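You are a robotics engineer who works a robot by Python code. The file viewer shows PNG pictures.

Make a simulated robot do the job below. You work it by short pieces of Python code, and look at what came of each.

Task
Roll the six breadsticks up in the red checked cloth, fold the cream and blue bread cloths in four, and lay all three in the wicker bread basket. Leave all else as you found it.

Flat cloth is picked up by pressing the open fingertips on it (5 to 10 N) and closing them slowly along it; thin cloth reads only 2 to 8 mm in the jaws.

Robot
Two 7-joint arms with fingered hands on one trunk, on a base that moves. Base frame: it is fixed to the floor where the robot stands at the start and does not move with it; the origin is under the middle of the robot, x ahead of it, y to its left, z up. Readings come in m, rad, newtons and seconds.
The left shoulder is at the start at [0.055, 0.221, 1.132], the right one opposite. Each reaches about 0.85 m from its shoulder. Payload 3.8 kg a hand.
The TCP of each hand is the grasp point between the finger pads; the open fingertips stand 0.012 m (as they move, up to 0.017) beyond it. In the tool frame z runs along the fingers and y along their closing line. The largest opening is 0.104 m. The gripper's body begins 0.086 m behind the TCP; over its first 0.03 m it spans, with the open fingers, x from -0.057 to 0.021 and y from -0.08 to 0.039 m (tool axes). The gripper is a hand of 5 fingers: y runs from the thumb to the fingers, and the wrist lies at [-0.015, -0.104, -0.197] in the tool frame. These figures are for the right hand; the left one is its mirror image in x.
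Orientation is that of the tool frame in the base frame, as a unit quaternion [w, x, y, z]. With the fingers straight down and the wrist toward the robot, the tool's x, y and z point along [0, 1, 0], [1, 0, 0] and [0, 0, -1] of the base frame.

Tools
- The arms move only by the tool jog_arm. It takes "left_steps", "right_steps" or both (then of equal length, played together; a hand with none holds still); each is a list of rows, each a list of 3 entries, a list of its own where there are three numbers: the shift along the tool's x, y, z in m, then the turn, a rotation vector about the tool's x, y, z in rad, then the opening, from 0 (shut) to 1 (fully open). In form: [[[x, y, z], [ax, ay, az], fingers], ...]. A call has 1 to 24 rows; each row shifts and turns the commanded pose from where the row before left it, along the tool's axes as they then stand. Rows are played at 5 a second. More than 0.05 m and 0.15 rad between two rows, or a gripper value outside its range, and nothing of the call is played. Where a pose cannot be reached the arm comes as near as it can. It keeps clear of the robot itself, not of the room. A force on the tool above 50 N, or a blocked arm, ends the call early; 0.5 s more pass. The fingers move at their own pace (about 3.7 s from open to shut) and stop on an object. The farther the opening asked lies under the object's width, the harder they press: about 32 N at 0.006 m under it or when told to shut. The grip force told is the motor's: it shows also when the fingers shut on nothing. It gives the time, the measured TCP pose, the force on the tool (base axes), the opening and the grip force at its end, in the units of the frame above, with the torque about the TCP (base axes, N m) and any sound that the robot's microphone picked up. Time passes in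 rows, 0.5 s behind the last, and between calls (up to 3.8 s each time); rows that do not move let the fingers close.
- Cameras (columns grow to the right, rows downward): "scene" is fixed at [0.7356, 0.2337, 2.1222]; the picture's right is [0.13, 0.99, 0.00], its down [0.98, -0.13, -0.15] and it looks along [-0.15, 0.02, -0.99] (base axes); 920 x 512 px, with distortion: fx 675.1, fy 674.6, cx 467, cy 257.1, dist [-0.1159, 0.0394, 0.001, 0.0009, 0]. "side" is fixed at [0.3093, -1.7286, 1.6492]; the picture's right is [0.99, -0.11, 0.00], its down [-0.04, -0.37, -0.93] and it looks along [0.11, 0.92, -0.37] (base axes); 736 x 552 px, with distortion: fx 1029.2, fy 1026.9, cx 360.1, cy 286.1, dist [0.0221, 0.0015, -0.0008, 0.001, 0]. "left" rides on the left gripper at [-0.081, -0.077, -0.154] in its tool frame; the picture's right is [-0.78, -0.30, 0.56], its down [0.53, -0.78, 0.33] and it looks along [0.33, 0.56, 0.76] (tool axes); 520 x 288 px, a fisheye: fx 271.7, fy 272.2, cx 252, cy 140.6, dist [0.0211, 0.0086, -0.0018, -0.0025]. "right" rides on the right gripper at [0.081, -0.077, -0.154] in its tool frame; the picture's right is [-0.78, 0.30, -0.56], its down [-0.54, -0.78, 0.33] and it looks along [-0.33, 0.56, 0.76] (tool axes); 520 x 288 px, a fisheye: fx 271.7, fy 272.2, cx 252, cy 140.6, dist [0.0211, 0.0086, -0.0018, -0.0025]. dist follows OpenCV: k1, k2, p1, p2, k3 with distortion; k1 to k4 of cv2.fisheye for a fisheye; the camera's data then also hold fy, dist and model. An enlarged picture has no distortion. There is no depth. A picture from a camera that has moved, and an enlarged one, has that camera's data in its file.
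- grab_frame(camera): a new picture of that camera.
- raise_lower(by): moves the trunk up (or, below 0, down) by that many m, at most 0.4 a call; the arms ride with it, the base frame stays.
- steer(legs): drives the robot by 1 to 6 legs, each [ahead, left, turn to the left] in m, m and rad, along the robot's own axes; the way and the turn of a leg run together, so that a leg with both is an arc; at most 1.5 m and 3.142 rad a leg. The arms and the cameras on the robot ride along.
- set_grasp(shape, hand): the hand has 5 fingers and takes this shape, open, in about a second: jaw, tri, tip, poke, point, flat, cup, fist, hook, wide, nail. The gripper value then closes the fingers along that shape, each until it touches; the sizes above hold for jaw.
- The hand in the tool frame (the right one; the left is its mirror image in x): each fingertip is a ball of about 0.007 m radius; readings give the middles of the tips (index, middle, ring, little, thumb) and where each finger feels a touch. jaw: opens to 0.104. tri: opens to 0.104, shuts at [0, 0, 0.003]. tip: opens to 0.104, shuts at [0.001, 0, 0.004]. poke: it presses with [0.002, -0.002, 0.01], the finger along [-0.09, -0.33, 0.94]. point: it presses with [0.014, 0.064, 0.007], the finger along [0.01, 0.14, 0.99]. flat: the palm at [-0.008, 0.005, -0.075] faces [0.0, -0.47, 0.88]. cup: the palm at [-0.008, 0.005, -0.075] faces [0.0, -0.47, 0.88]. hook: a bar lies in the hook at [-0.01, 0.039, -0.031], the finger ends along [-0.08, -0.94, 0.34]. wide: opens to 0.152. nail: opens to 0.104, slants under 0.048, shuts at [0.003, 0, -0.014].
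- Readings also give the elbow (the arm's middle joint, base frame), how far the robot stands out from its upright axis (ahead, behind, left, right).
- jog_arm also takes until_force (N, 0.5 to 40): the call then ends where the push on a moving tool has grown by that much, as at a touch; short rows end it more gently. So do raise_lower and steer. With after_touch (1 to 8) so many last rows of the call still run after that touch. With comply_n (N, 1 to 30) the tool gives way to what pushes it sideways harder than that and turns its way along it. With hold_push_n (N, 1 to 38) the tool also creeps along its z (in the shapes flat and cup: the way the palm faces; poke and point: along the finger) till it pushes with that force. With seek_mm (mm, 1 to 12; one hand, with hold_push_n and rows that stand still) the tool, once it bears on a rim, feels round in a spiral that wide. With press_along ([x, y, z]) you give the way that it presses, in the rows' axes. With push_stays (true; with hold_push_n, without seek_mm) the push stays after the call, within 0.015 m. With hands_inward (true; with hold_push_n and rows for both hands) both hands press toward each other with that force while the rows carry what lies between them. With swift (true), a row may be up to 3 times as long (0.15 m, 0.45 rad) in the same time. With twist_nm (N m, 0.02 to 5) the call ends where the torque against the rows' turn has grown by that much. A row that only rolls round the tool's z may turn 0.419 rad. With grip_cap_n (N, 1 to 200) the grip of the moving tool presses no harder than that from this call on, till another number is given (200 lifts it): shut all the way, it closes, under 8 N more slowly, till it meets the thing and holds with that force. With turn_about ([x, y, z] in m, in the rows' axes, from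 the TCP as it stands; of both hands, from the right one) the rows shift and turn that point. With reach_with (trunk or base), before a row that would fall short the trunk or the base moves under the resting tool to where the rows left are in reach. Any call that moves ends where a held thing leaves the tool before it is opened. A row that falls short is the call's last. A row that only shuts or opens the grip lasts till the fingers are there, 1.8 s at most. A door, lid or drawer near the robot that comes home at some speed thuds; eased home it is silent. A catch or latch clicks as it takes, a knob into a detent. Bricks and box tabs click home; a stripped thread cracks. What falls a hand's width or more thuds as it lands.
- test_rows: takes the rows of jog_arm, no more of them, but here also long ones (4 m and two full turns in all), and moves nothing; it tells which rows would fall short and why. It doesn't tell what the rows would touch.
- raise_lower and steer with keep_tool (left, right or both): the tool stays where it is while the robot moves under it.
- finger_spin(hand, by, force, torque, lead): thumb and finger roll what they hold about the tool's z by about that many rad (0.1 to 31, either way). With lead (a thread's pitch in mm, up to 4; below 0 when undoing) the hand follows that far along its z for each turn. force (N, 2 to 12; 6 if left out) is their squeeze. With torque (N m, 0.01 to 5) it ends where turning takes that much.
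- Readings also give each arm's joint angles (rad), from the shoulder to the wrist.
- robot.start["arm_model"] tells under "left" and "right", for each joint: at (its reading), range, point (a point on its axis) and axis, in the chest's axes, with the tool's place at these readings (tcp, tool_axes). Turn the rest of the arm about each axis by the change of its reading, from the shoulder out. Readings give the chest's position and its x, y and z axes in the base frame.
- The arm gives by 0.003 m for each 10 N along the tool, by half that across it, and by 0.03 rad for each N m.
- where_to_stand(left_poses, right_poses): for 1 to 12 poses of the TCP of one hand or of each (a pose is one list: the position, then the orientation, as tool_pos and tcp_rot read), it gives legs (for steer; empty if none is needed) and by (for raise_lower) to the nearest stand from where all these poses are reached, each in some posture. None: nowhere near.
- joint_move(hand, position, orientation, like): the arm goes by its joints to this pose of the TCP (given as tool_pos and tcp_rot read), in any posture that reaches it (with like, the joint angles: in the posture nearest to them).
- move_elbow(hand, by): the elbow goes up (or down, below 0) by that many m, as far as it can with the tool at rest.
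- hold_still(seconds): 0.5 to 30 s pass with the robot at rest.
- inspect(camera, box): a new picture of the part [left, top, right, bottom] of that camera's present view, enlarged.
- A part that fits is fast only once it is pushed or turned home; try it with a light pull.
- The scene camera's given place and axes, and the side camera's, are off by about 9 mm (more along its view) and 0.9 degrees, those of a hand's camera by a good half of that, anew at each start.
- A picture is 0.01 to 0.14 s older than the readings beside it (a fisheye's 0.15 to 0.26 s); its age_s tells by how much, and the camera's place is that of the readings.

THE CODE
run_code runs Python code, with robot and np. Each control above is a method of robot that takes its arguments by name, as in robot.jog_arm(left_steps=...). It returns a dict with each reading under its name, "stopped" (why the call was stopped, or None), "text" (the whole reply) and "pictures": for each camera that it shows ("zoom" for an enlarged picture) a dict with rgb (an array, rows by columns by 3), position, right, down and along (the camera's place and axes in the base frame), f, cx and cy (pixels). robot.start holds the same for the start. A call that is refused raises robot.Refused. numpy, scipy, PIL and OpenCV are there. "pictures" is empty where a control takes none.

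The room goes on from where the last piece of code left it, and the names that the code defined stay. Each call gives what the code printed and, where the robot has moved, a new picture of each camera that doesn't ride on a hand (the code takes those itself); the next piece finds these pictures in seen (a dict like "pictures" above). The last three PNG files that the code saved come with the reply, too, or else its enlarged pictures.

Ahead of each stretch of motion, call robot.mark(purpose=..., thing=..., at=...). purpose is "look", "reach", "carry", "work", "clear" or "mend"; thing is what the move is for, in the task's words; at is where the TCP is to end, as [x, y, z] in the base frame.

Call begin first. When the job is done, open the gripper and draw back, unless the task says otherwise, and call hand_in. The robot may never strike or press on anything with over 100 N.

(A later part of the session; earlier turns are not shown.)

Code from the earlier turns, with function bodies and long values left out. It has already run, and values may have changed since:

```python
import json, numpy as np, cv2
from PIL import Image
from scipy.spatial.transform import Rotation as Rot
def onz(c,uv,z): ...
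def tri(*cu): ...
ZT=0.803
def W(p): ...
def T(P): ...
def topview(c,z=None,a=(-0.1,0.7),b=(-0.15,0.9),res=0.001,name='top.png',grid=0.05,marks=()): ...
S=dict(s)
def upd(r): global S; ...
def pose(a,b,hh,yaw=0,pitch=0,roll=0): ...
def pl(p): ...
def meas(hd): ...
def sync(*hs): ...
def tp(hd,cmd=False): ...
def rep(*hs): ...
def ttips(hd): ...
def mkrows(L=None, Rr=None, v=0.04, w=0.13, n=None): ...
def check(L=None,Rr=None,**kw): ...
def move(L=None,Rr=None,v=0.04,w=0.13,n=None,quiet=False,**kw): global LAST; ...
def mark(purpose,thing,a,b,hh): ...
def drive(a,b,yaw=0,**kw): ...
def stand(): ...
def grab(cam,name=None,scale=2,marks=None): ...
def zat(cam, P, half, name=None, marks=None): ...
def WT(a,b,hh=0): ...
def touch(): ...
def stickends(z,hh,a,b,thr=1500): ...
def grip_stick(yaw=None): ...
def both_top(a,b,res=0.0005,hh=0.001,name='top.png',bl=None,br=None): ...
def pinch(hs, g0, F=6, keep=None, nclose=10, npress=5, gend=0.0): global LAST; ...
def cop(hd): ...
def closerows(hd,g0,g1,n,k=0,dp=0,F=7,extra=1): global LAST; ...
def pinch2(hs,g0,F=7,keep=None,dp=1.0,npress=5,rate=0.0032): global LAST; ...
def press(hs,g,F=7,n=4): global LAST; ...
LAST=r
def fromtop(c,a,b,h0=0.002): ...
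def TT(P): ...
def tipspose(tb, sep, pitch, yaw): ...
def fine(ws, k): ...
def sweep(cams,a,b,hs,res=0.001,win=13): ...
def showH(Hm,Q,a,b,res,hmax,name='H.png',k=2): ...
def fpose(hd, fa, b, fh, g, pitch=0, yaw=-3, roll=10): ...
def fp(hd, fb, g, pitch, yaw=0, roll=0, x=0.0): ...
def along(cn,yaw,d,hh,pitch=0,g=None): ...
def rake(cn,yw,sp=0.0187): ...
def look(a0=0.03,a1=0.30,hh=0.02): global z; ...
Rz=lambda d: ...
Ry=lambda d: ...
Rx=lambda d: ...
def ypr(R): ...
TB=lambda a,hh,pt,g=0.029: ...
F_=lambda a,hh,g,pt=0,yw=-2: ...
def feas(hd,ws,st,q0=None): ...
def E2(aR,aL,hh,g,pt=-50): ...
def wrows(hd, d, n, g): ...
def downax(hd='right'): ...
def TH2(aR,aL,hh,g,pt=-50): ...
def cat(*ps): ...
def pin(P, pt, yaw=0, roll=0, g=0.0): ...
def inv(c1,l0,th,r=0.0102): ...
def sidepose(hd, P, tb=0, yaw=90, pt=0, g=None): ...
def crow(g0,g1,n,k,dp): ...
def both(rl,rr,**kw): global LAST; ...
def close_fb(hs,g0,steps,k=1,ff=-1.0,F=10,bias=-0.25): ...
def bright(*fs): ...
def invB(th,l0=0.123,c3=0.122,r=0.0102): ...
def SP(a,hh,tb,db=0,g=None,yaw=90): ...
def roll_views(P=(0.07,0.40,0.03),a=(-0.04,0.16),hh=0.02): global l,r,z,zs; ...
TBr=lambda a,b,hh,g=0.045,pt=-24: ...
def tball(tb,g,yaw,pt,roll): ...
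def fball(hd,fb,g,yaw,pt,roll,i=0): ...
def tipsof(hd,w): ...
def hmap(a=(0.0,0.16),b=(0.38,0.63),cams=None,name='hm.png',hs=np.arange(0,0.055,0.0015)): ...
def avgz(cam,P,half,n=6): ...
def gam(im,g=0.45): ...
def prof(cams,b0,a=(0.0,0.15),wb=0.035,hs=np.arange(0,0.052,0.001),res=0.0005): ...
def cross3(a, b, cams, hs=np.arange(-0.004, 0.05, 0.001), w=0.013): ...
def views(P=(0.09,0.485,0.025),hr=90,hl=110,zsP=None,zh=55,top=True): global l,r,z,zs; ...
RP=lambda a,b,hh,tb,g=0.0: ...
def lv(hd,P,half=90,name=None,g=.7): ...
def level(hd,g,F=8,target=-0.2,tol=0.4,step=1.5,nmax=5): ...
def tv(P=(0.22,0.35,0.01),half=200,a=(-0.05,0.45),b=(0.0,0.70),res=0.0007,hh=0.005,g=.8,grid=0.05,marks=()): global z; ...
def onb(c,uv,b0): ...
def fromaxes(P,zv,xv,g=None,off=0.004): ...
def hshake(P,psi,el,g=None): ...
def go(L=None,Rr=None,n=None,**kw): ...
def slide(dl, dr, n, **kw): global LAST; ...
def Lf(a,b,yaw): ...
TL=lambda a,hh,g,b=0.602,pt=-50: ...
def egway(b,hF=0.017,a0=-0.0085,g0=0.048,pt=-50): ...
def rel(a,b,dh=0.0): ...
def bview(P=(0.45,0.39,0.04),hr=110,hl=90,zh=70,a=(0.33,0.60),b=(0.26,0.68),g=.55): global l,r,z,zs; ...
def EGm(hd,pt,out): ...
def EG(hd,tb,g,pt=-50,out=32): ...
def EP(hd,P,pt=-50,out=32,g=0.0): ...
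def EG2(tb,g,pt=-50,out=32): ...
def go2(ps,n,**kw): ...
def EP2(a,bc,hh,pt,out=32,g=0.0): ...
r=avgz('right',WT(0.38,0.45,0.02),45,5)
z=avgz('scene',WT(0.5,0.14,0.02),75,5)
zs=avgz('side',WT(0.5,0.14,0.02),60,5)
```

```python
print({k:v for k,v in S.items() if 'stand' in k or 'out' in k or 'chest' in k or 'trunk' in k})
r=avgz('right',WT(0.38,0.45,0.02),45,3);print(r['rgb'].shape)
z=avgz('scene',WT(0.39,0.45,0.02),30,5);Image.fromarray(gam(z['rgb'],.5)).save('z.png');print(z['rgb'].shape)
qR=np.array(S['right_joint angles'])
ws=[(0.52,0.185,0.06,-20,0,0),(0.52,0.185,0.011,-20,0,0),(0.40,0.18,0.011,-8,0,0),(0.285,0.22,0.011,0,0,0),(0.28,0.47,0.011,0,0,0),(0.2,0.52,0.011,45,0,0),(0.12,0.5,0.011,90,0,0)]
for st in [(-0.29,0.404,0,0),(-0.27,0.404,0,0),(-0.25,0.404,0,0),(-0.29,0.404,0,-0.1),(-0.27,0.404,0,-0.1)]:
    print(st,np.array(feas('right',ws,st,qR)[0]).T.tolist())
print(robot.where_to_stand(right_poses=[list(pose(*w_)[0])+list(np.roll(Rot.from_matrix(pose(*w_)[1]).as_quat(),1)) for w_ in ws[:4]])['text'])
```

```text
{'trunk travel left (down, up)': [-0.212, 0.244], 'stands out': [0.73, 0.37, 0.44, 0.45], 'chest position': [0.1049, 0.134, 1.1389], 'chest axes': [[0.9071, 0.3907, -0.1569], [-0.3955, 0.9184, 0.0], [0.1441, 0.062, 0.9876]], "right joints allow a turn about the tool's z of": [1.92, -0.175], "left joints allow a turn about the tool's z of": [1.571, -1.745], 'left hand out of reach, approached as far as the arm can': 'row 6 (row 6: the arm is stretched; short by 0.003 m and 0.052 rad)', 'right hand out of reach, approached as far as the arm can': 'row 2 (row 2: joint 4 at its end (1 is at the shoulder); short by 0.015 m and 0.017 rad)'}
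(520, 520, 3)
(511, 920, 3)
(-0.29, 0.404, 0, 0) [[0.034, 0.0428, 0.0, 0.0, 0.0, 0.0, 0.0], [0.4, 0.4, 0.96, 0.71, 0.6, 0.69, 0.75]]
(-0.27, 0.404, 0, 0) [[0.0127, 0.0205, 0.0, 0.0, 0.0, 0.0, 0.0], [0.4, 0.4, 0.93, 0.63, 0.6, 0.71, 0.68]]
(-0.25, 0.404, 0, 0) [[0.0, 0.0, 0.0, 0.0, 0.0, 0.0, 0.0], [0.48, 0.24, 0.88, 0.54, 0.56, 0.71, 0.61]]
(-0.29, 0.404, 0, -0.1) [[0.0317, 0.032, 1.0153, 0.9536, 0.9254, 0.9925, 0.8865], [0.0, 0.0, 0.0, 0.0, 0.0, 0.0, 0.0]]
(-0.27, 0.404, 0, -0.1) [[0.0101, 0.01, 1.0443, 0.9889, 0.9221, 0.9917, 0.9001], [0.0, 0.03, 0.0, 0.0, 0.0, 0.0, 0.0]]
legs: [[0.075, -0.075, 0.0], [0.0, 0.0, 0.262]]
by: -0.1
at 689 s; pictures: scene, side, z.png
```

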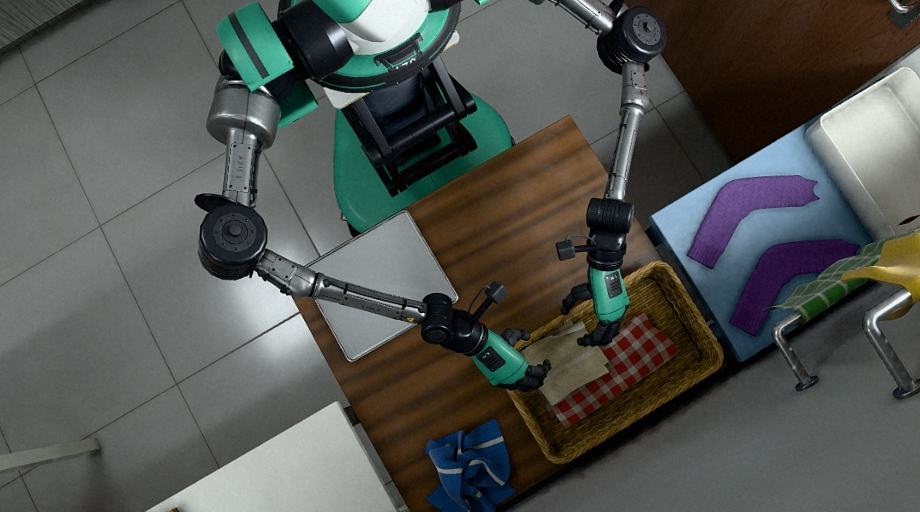

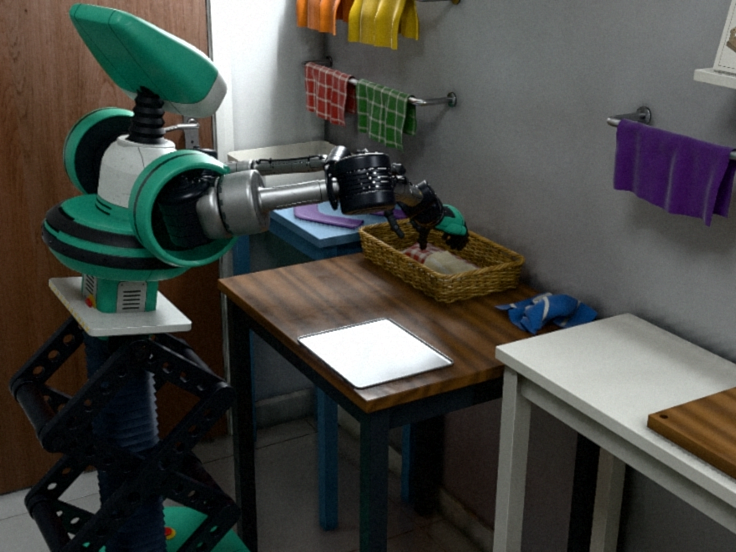

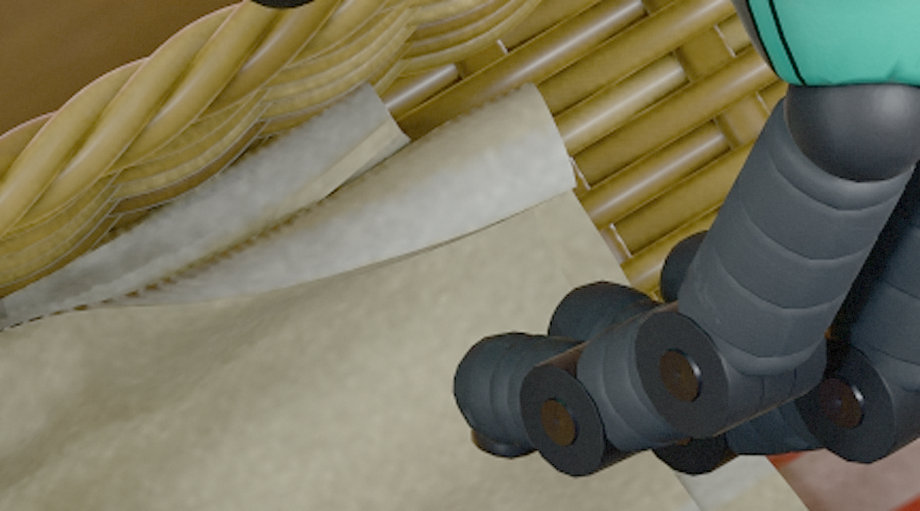

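```python
print(T(tri((z,(575,190)),(r,(378*.65,217*.65)))[0])-[0,0,ZT],T(tri((z,(532,84)),(r,(310*.65,330*.65)))[0])-[0,0,ZT])
sc=seen['scene'];sd=seen['side']
for us,ud in (((338,106),(191,323)),):
    X,e=tri((sc,us),(sd,ud));print(T(X)-[0,0,ZT],e)
z1=zat('side',WT(-0.15,0.3,-0.3),150);Image.fromarray(gam(z1['rgb'],.5)).save('zs.png')
z2=zat('scene',WT(-0.1,0.4,-0.2),130);Image.fromarray(gam(z2['rgb'],.6)).save('z.png')
```

```text
[0.3901 0.4633 0.0403] [0.3761 0.4675 0.0299]
[-0.2175  0.2809  0.0626] [0.0106, 0.0106]
at 689 s; pictures: zs.png, z.png
```

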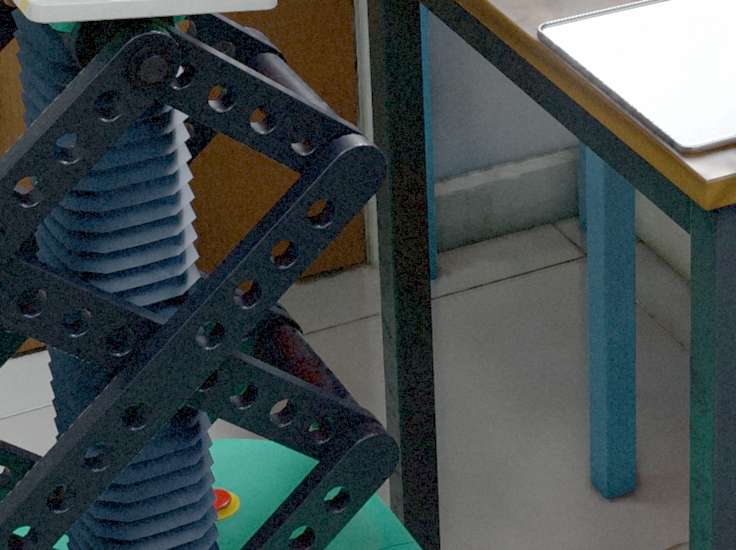

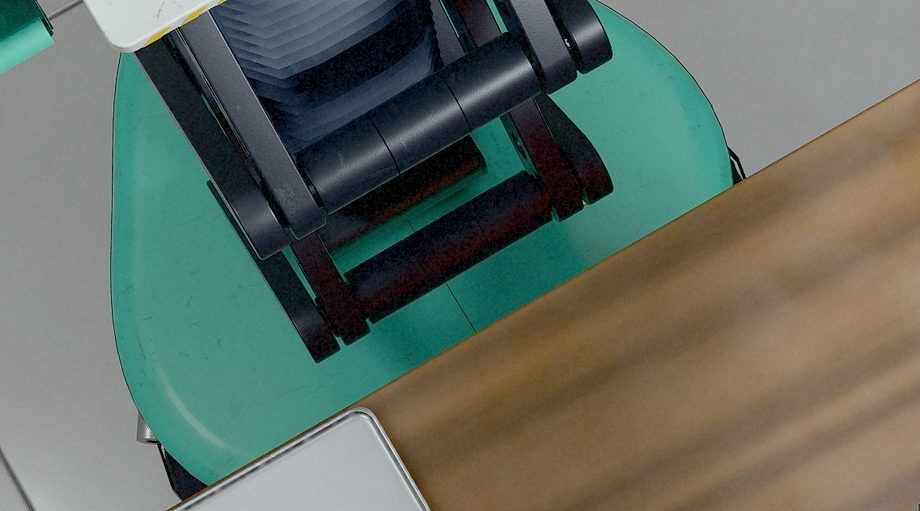

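```python
print(T(onz(sc,(512,92),0.08)) if np.ndim(onz(sc,(512,92),0.08))==1 else T(onz(sc,(512,92),0.08)[0]))
mark('work','cream bread cloth',0.34,0.455,0.028)
F_=lambda a,hh,g=0.065:fball('left',(a,0.462,hh),g,0,-2,-4,1)
Lw=[(0.372,0.455,0.11,-2,-4,-12,0.065),F_(0.412,0.045),F_(0.402,0.036),F_(0.379,0.028)]
Rw=[(0.40,0.29,0.13,-2,-6,15,0.088),(0.44,0.25,0.125,-12,-3,4),(0.45,0.245,0.12,-15,-2,2),(0.455,0.243,0.115,-17,-2,0)]
go(Lw,Rw,n=[3,3,1,3]);print(ttips('left'));touch()
l=avgz('left',WT(0.385,0.45,0.02),70,3);Image.fromarray(gam(l['rgb'],.5)).save('zl.png')
```

```text
[-0.3069  0.7972  0.08  ]
L [0.3392 0.4514 0.0325] [ 0.1 -2.3 -4.1] gap 0.0637 grip 0.1 F [0.6 0.3 0.4] q [1.34, 0.48, -1.35, 1.48, 0.67, -1.15, 1.11]
R [0.4541 0.2427 0.1167] [-16.7  -1.8   0.2] gap 0.0889 grip 0.0 F [ 0.   0.  -0.2] q [1.94, 0.28, -2.12, 0.89, 1.44, -0.92, 1.07]
[[0.3794 0.4455 0.0305]
 [0.3786 0.4621 0.0287]
 [0.3792 0.4794 0.0323]
 [0.3809 0.4956 0.043 ]
 [0.298  0.4512 0.0275]]
[]
at 691 s; pictures: scene, side, zl.png
```

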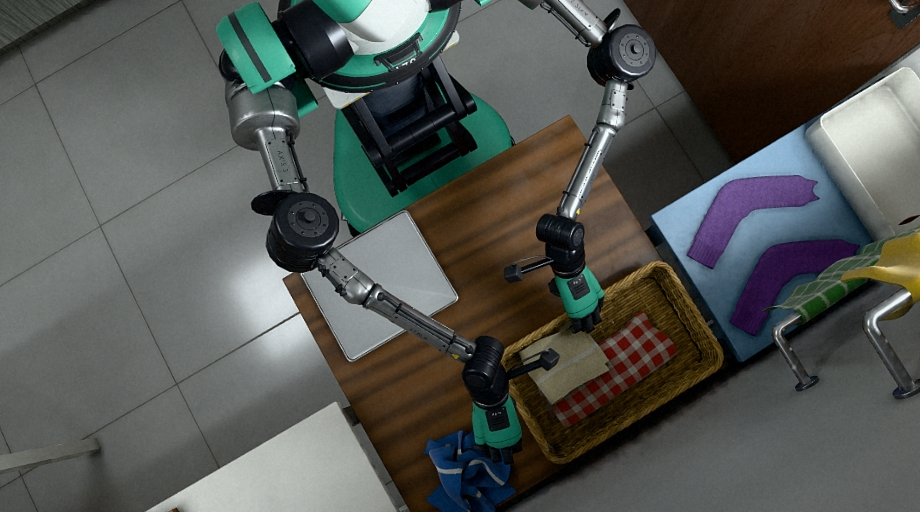

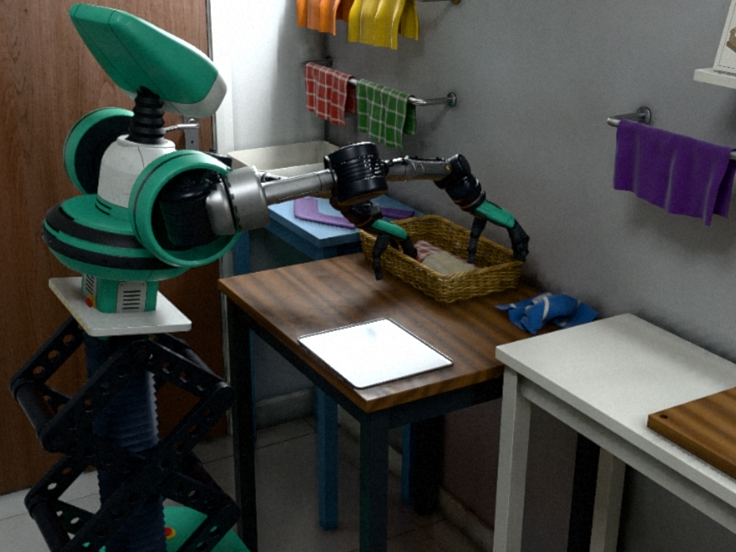

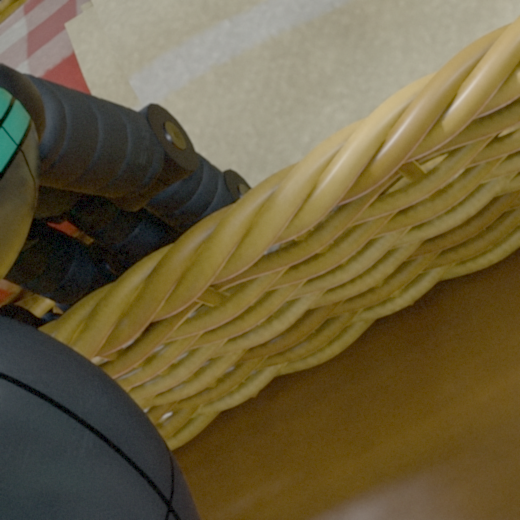

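```python
sc=seen['scene'];print([np.round(T(np.ravel(onz(sc,uv,0.1))[:3]),3) for uv in ((512,140),(345,205),(335,180))])
mark('clear','cream bread cloth',0.18,0.68,0.11)
go([(0.343,0.452,0.10,0,-3,-4,0.05),(0.27,0.56,0.12,-15,-3,-2),(0.18,0.68,0.115,-30,-3,0)],n=[3,4,4])
mark('reach','blue bread cloth',0.52,0.185,0.011)
drive(-0.235,0.345,0);rep()
z=avgz('scene',WT(0.44,0.42,0.02),100,3);z['rgb']=gam(z['rgb'],.55);topview(z,ZT+0.025,(0.33,0.56),(0.28,0.56),0.0003,'top.png',0.02)
r=avgz('right',WT(0.52,0.16,0.015),125,3);Image.fromarray(gam(r['rgb'],.55)).resize((780,780),Image.LANCZOS).save('zr.png')
```

```text
[array([-0.164,  0.709,  0.1  ]), array([-0.248,  0.159,  0.1  ]), array([-0.334,  0.17 ,  0.1  ])]
L [0.1804 0.6791 0.1153] [-29.9  -3.2   0. ] gap 0.0497 grip 0.1 F [0.3 0.5 0. ] q [1.29, 1.53, -1.19, 2.14, 1.44, -0.83, 0.12]
stand [-0.2377  0.3418] -0.1 None
L [0.2353 0.6194 0.1158] [-29.9  -3.2   0. ] gap 0.0497 grip 0.1 F [0.2 0.4 0.5] q [1.29, 1.53, -1.19, 2.14, 1.44, -0.83, 0.12]
R [0.5088 0.1817 0.1169] [-17.4  -2.    0.1] gap 0.0889 grip 0.2 F [ 0.1 -0.1 -0.2] q [1.94, 0.27, -2.12, 0.89, 1.44, -0.92, 1.08]
at 696 s; pictures: scene, side, top.png, zr.png
```

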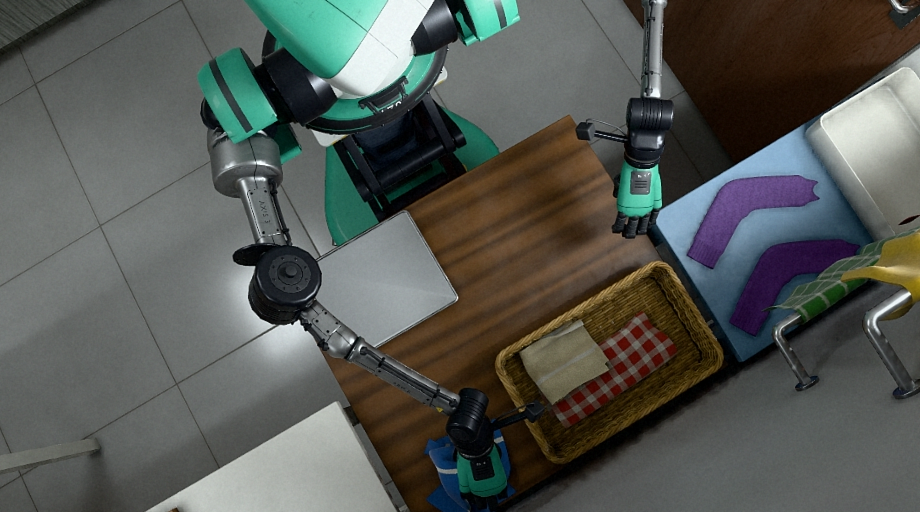

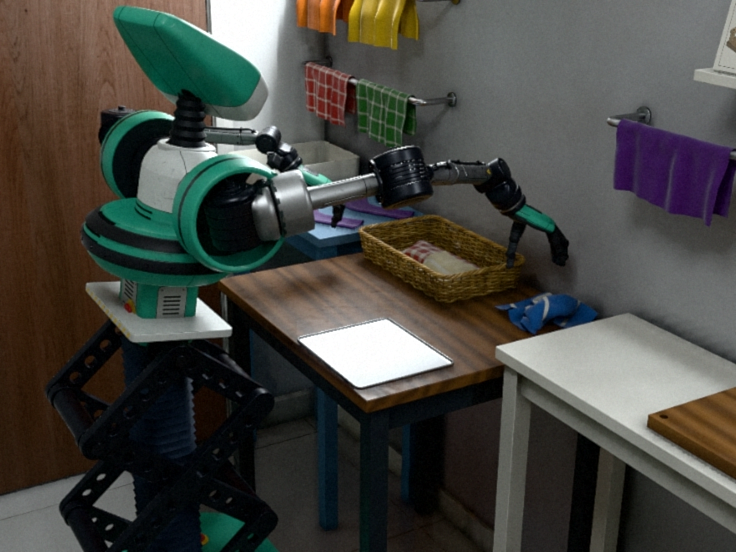

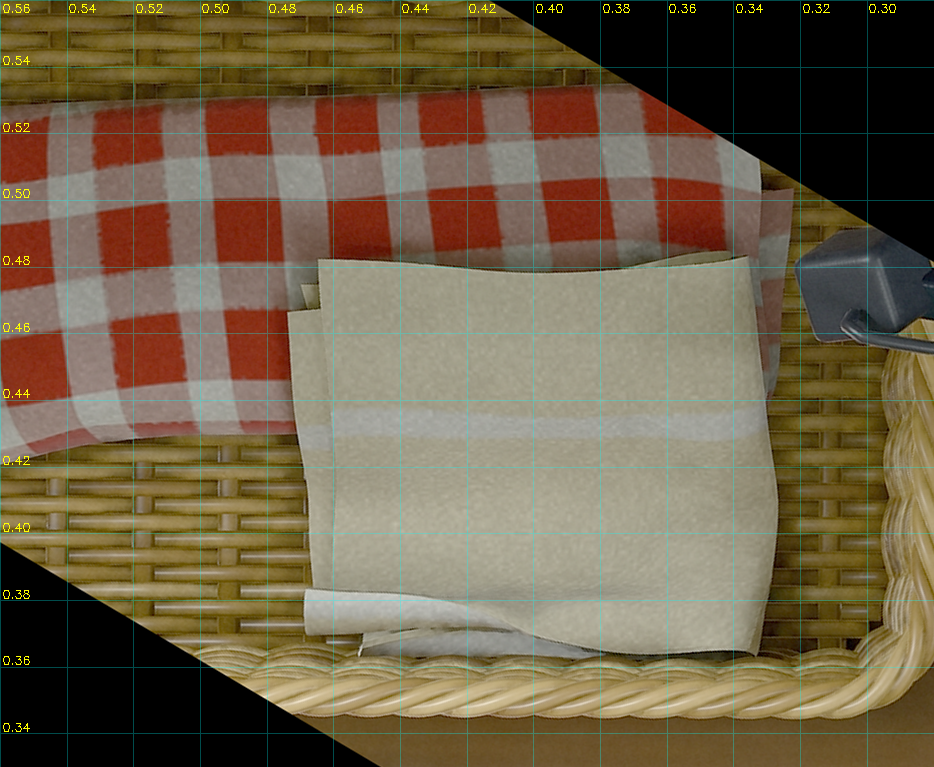

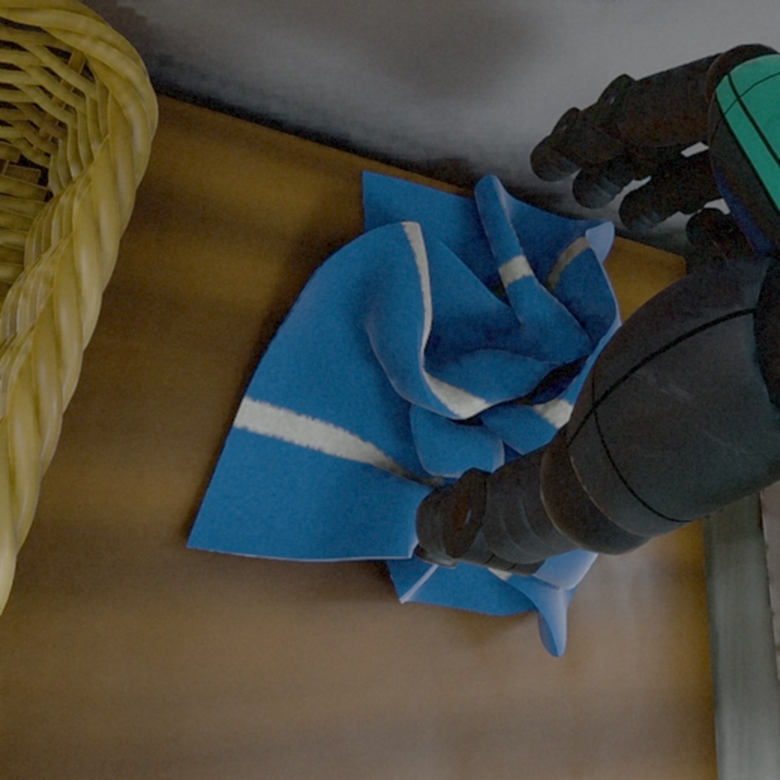

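```python
go(Rr=[(0.526,0.189,0.06,-17,-1,0,0.094),(0.526,0.189,0.016,-17,-1,0,0.094)],n=[3,3]);print(ttips('right'))
press(['right'],0.094,F=6,n=4);level('right',0.094,F=6,target=0,tol=0.5,step=1.0,nmax=3)
r=avgz('right',WT(0.52,0.17,0.015),150,3);Image.fromarray(gam(r['rgb'],.5)).resize((780,780),Image.LANCZOS).save('zr.png')
zs=avgz('side',WT(0.5,0.14,0.03),60,3);Image.fromarray(gam(zs['rgb'],.55)).save('zs.png')
```

```text
R [0.5267 0.1894 0.016 ] [-17.   -1.2   0.4] gap 0.0954 grip 10.6 F [-0.2 -0.2  2.4] q [1.64, 0.08, -2.04, 0.45, 1.44, -0.8, 0.92]
[[0.5784 0.1796 0.0123]
 [0.5751 0.1629 0.0135]
 [0.5692 0.1478 0.0159]
 [0.5609 0.1348 0.0318]
 [0.4763 0.2043 0.0123]]
R [0.5265 0.1892 0.0158] [-17.   -1.1   0.3] gap 0.0876 grip 0.4 F [ 1.1 -0.2  4.8] q [1.64, 0.08, -2.04, 0.45, 1.44, -0.8, 0.92]
[ 0.0001 -0.0209 -0.0004] [[0.0063, 0.0521, 0.0037], [-0.01, 0.0509, 0.0032], [-0.0272, 0.0466, 0.0005], [-0.0427, 0.0482, -0.0143], [-0.0003, -0.0488, 0.0027]]
[]
at 699 s; pictures: scene, side, zr.png, zs.png
```

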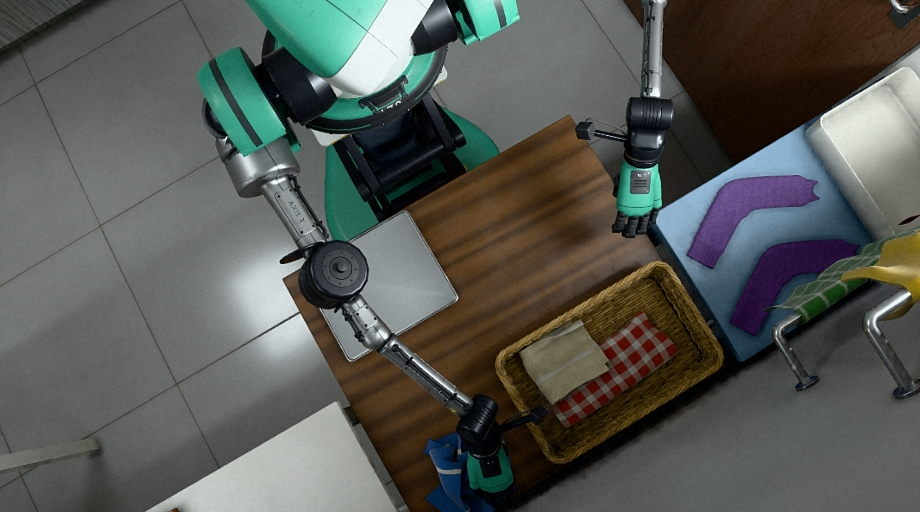

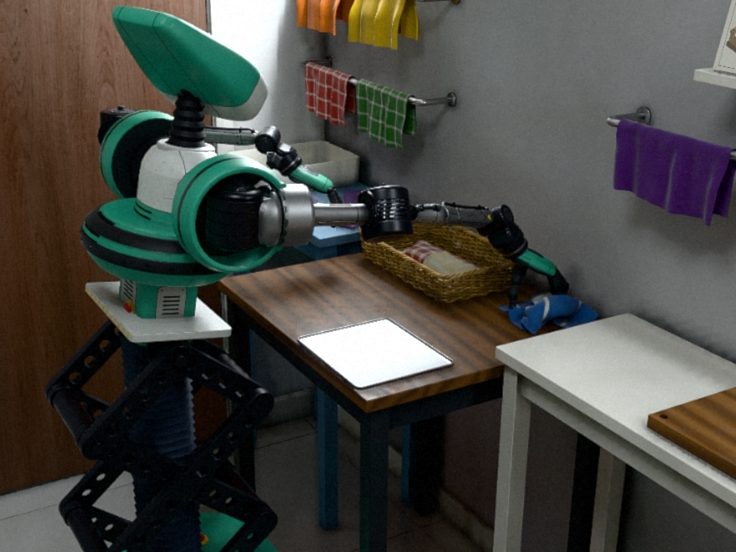

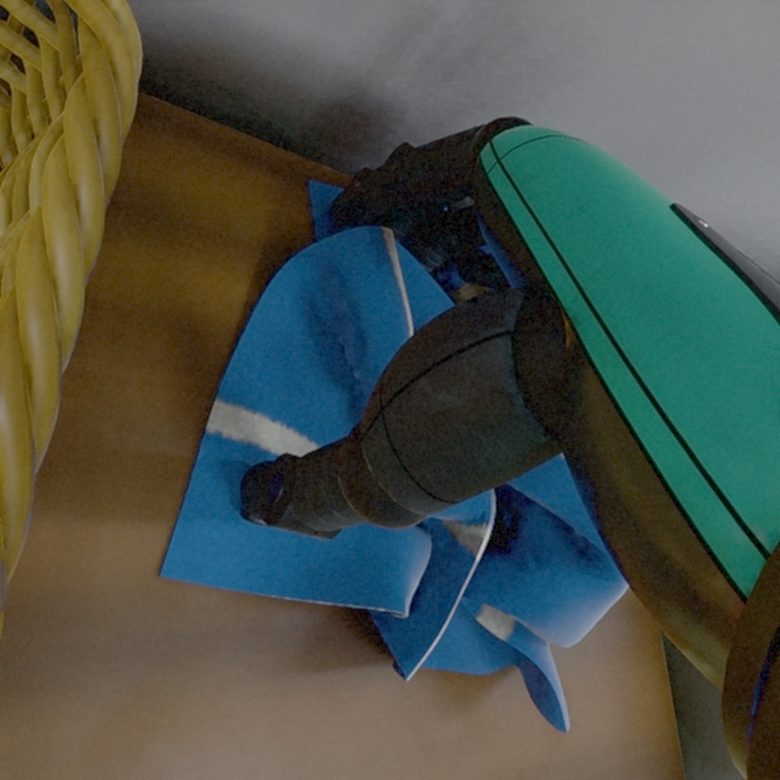

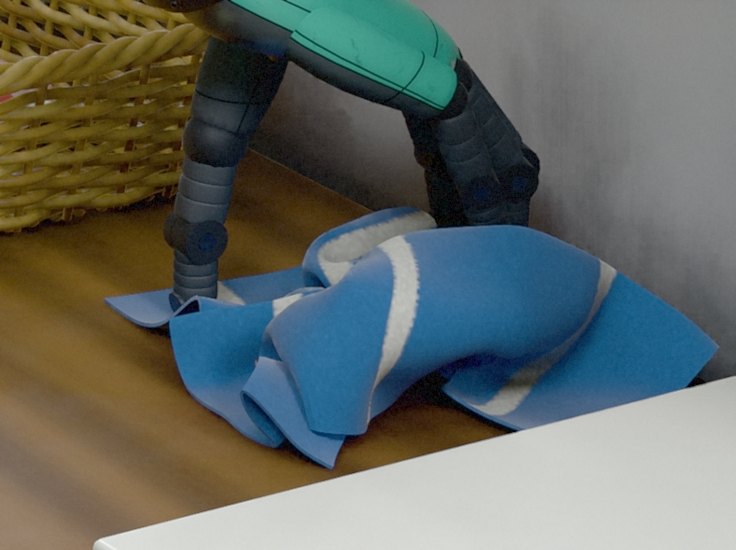

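```python
mark('carry','blue bread cloth',0.11,0.50,0.012)
p=tp('right');hh=p[2]
go(Rr=[(0.42,0.175,hh-0.001,-12,-1,0,0.085),(0.32,0.19,hh-0.002,-4,-0.8,0,0.075),(0.288,0.235,hh-0.0025,0,-0.7,0,0.066)],n=[6,6,4],hold_push_n=6);print(cop('right'))
tv((0.33,0.2,0.02),130,(0.17,0.50),(0.0,0.42),0.00045,hh=0.015,g=.6,grid=0.02)
r=avgz('right',WT(0.31,0.19,0.015),150,3);Image.fromarray(gam(r['rgb'],.6)).resize((780,780),Image.LANCZOS).save('zr.png')
zs=avgz('side',WT(0.32,0.17,0.02),75,3);Image.fromarray(gam(zs['rgb'],.6)).save('zs.png')
```

```text
R [0.2886 0.2341 0.0123] [ 0.2 -0.9 -0.1] gap 0.0338 grip 0.4 F [ 1.2 -1.6  6.6] q [1.92, 0.69, -2.15, 1.96, 0.78, -1.0, 1.63]
[ 0.0002 -0.0082 -0.0001]
at 703 s; pictures: scene, side, top.png, zr.png, zs.png
```

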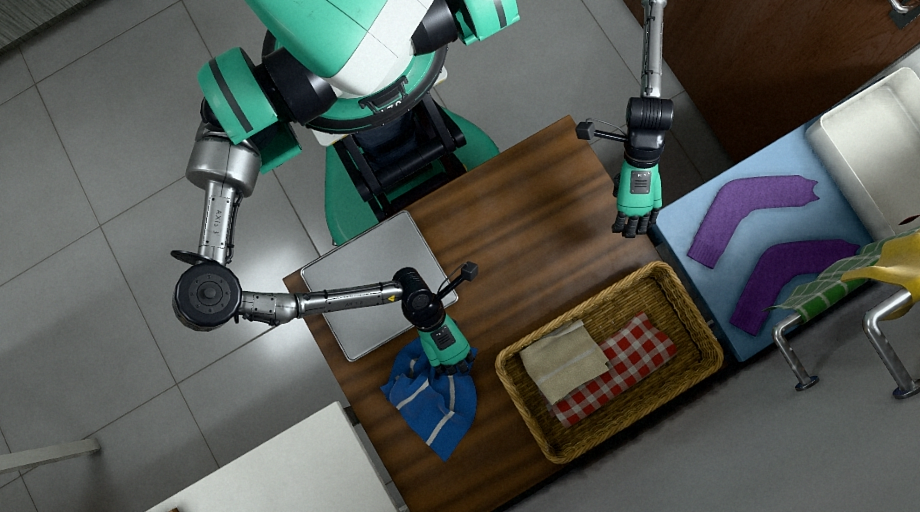

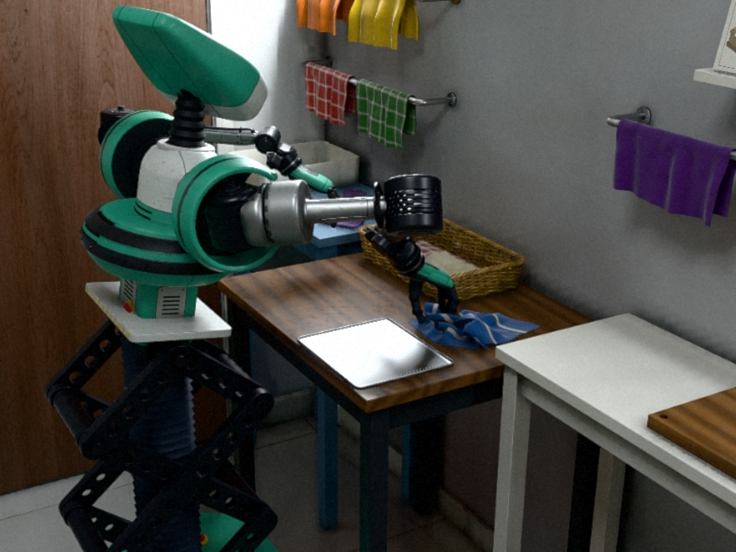

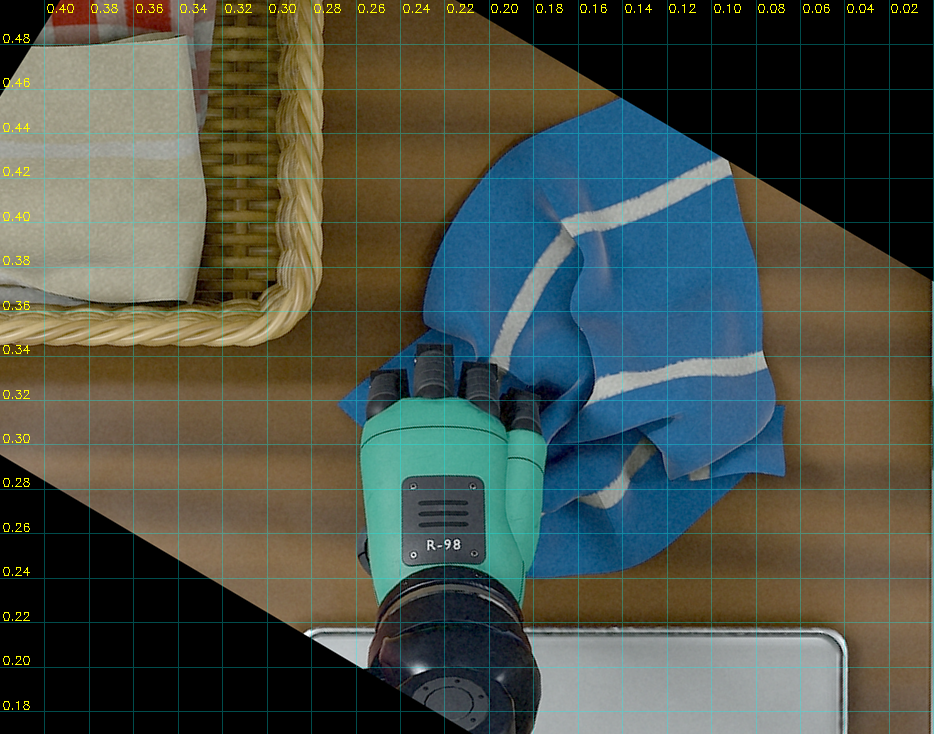

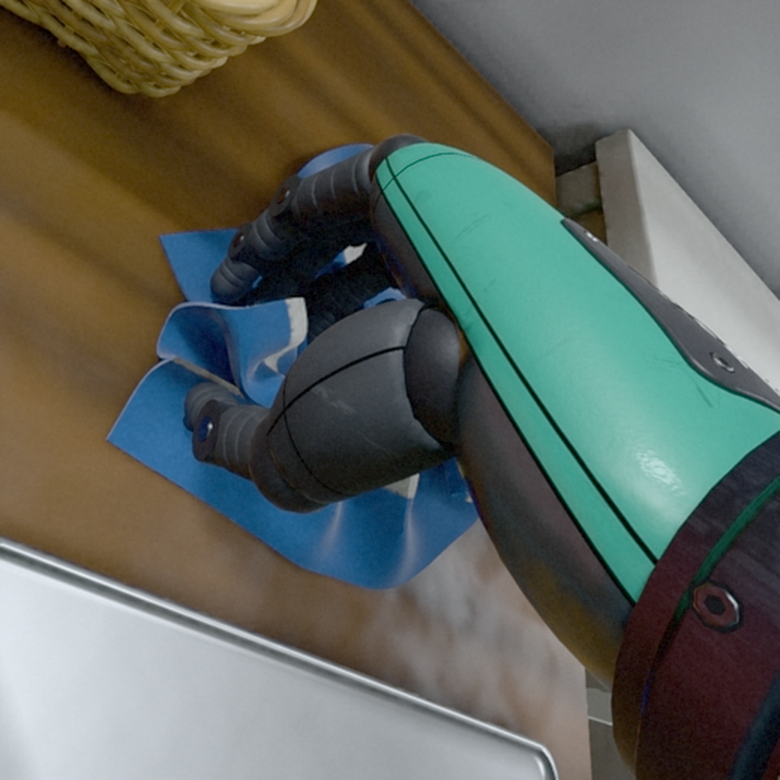

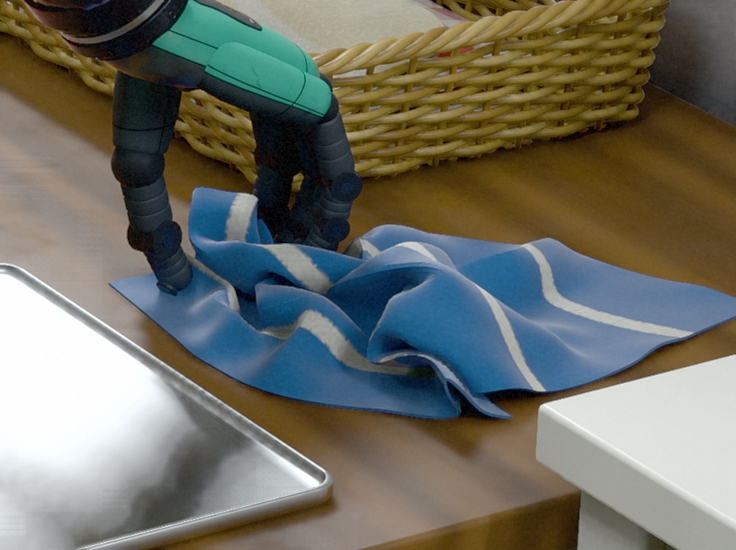

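```python
print(LAST['text'][:1200])
p=tp('right');hh=p[2]
go(Rr=[(0.278,0.31,hh,3,-0.8,0,0.045),(0.275,0.43,hh,14,-0.8,0,0.045)],n=[4,7],hold_push_n=6);print(cop('right'))
tv((0.3,0.33,0.02),150,(0.14,0.47),(0.1,0.55),0.0005,hh=0.015,g=.6,grid=0.02)
r=avgz('right',WT(0.28,0.41,0.015),150,3);l=avgz('left',WT(0.28,0.41,0.015),110,3);Image.fromarray(np.hstack([gam(l['rgb'],.6),gam(r['rgb'],.6)])).save('v.png')
zs=avgz('side',WT(0.3,0.33,0.02),75,3);Image.fromarray(gam(zs['rgb'],.6)).save('zs.png')
```

```text
time_s: 702.5
left_tool_pos: [0.4904, 0.5347, 0.919]
left_tcp_rot: [0.021, 0.748, 0.663, 0.019]
left_contact_force: [-0.1, 0.8, 0.4]
left_ft_torque: [-0.1, 0.01, -0.06]
left_finger_gap: 0.0497
left_finger_force: 0.1
left_shape: jaw
left_fingertips: [[-0.0057, 0.032, 0.0043], [0.0116, 0.0319, 0.004], [0.0267, 0.032, -0.0002], [0.0421, 0.0338, -0.0123], [0.0001, -0.0332, 0.0035]]
left_joint angles: [1.288, 1.529, -1.192, 2.143, 1.445, -0.831, 0.12]
left_elbow: [0.0519, 0.603, 1.1249]
right_tool_pos: [0.6902, 0.2015, 0.8153]
right_tcp_rot: [0.005, 0.55, 0.835, 0.006]
right_contact_force: [1.7, -1.0, 6.6]
right_ft_torque: [-0.02, 0.05, 0.03]
right_finger_gap: 0.0338
right_finger_force: 0.4
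right_shape: jaw
right_fingertips: [[0.0062, 0.0232, 0.0027], [-0.0115, 0.0227, 0.0024], [-0.0275, 0.019, 0.0005], [-0.0422, 0.0208, -0.0116], [-0.0022, -0.0205, 0.0016]]
right_joint angles: [1.922, 0.691, -2.152, 1.96, 0.777, -0.997, 1.628]
right_elbow: [0.5881, -0.1471, 1.1629]
right joints allow a turn about the tool's z of: [2.094, -0.698]
trunk travel left (down, up): [-0.212, 0.245]
robot x, y, heading: [0.1636, 0.0946, 0.401]
stands out: [0.58, 0.34, 0.58, 0.46]
chest position: [0.1784, 0.1007
R [0.2753 0.4293 0.0126] [13.9 -0.3 -0.3] gap 0.0278 grip 1.5 F [ 0.4 -1.6  6.5] q [1.76, 0.2, -1.95, 1.65, 0.87, -1.06, 1.52]
[ 0.0031 -0.0092 -0.0001]
at 705 s; pictures: scene, side, top.png, v.png, zs.png
```

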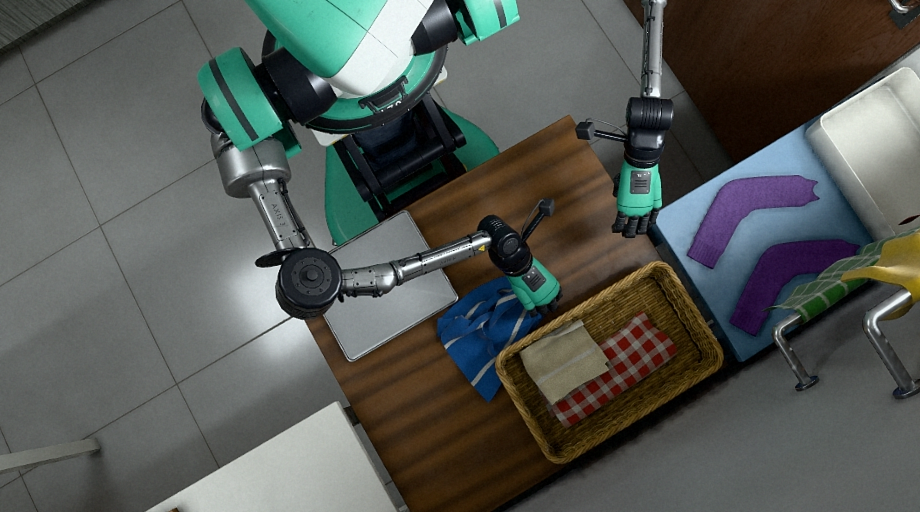

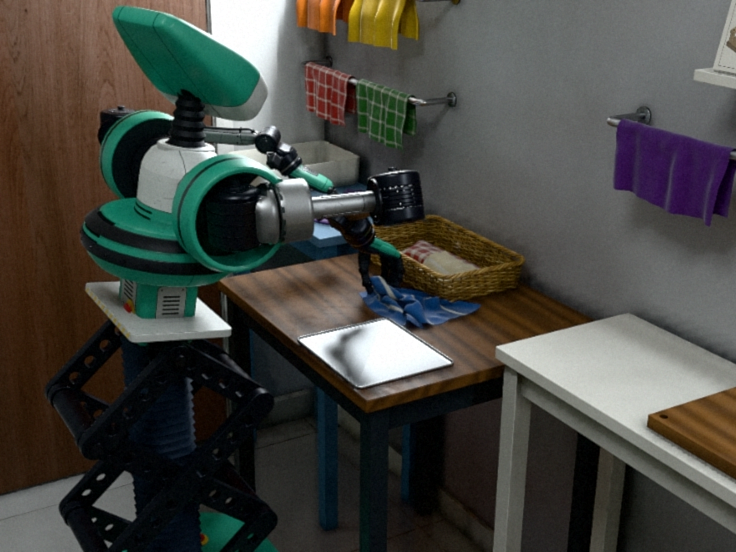

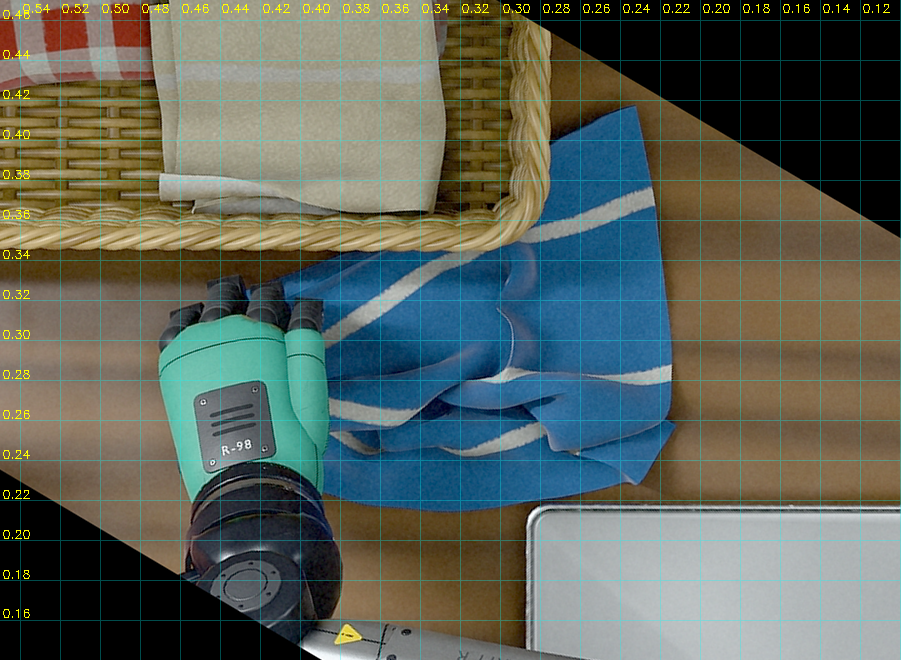

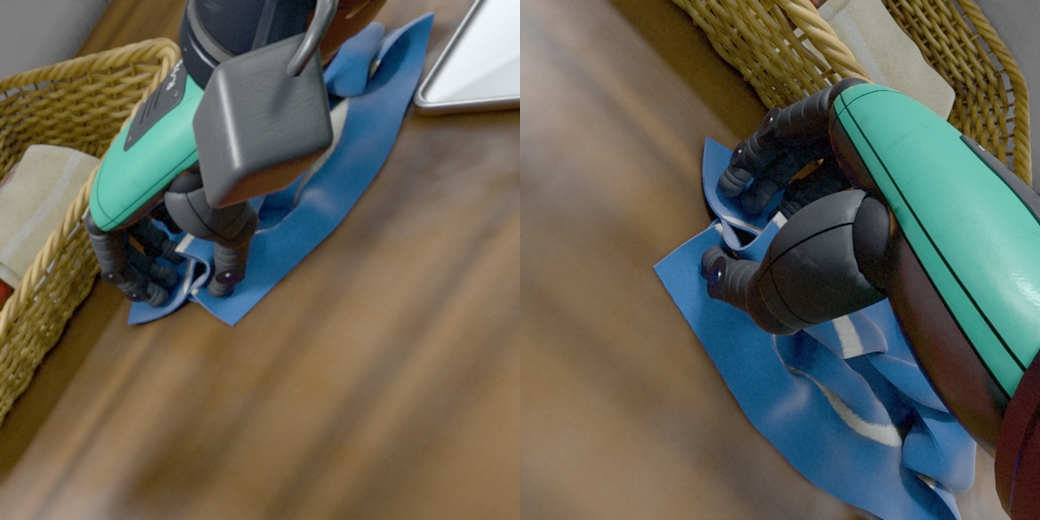

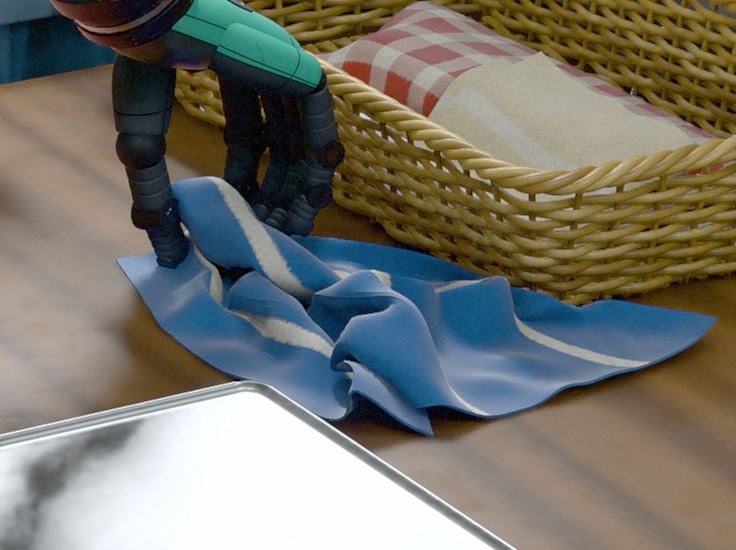

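```python
def legs(pts):
    x,y,th=S['robot x, y, heading'];cur=np.array([x,y]);out=[]
    for a,b in pts:
        tg=W([a,b,0])[:2];d=Rot.from_euler('z',-th).as_matrix()[:2,:2]@(tg-cur);out.append([float(d[0]),float(d[1]),0.0]);cur=tg
    return out
r_=upd(robot.steer(legs=legs([(-0.29,0.455),(-0.44,0.465)])));sync();print(r_['stopped'],stand());rep();print(cop('right'))
tv((0.18,0.47,0.02),170,(-0.03,0.37),(0.24,0.70),0.0005,hh=0.012,g=.6,grid=0.02)
r=avgz('right',WT(0.09,0.54,0.015),150,3);l=avgz('left',WT(0.1,0.53,0.015),110,3);Image.fromarray(np.hstack([gam(l['rgb'],.6),gam(r['rgb'],.6)])).save('v.png')
zs=avgz('side',WT(0.16,0.47,0.02),75,3);Image.fromarray(gam(zs['rgb'],.6)).save('zs.png')
```

```text
None (np.float64(-0.43910092364401254), np.float64(0.45970617530310093), np.float64(0.10475343313086544), 0.001100000000000101)
L [0.0318 0.7411 0.1164] [-29.8  -3.2   0. ] gap 0.0497 grip 0.1 F [0.3 0.3 0.3] q [1.29, 1.53, -1.19, 2.14, 1.44, -0.83, 0.12]
R [0.0723 0.553  0.0127] [14.1 -0.5 -0. ] gap 0.0247 grip 0.8 F [ 0.2 -0.4  5.6] q [1.76, 0.2, -1.95, 1.66, 0.86, -1.06, 1.53]
[0.0007 0.005  0.    ]
at 708 s; pictures: scene, side, top.png, v.png, zs.png
```

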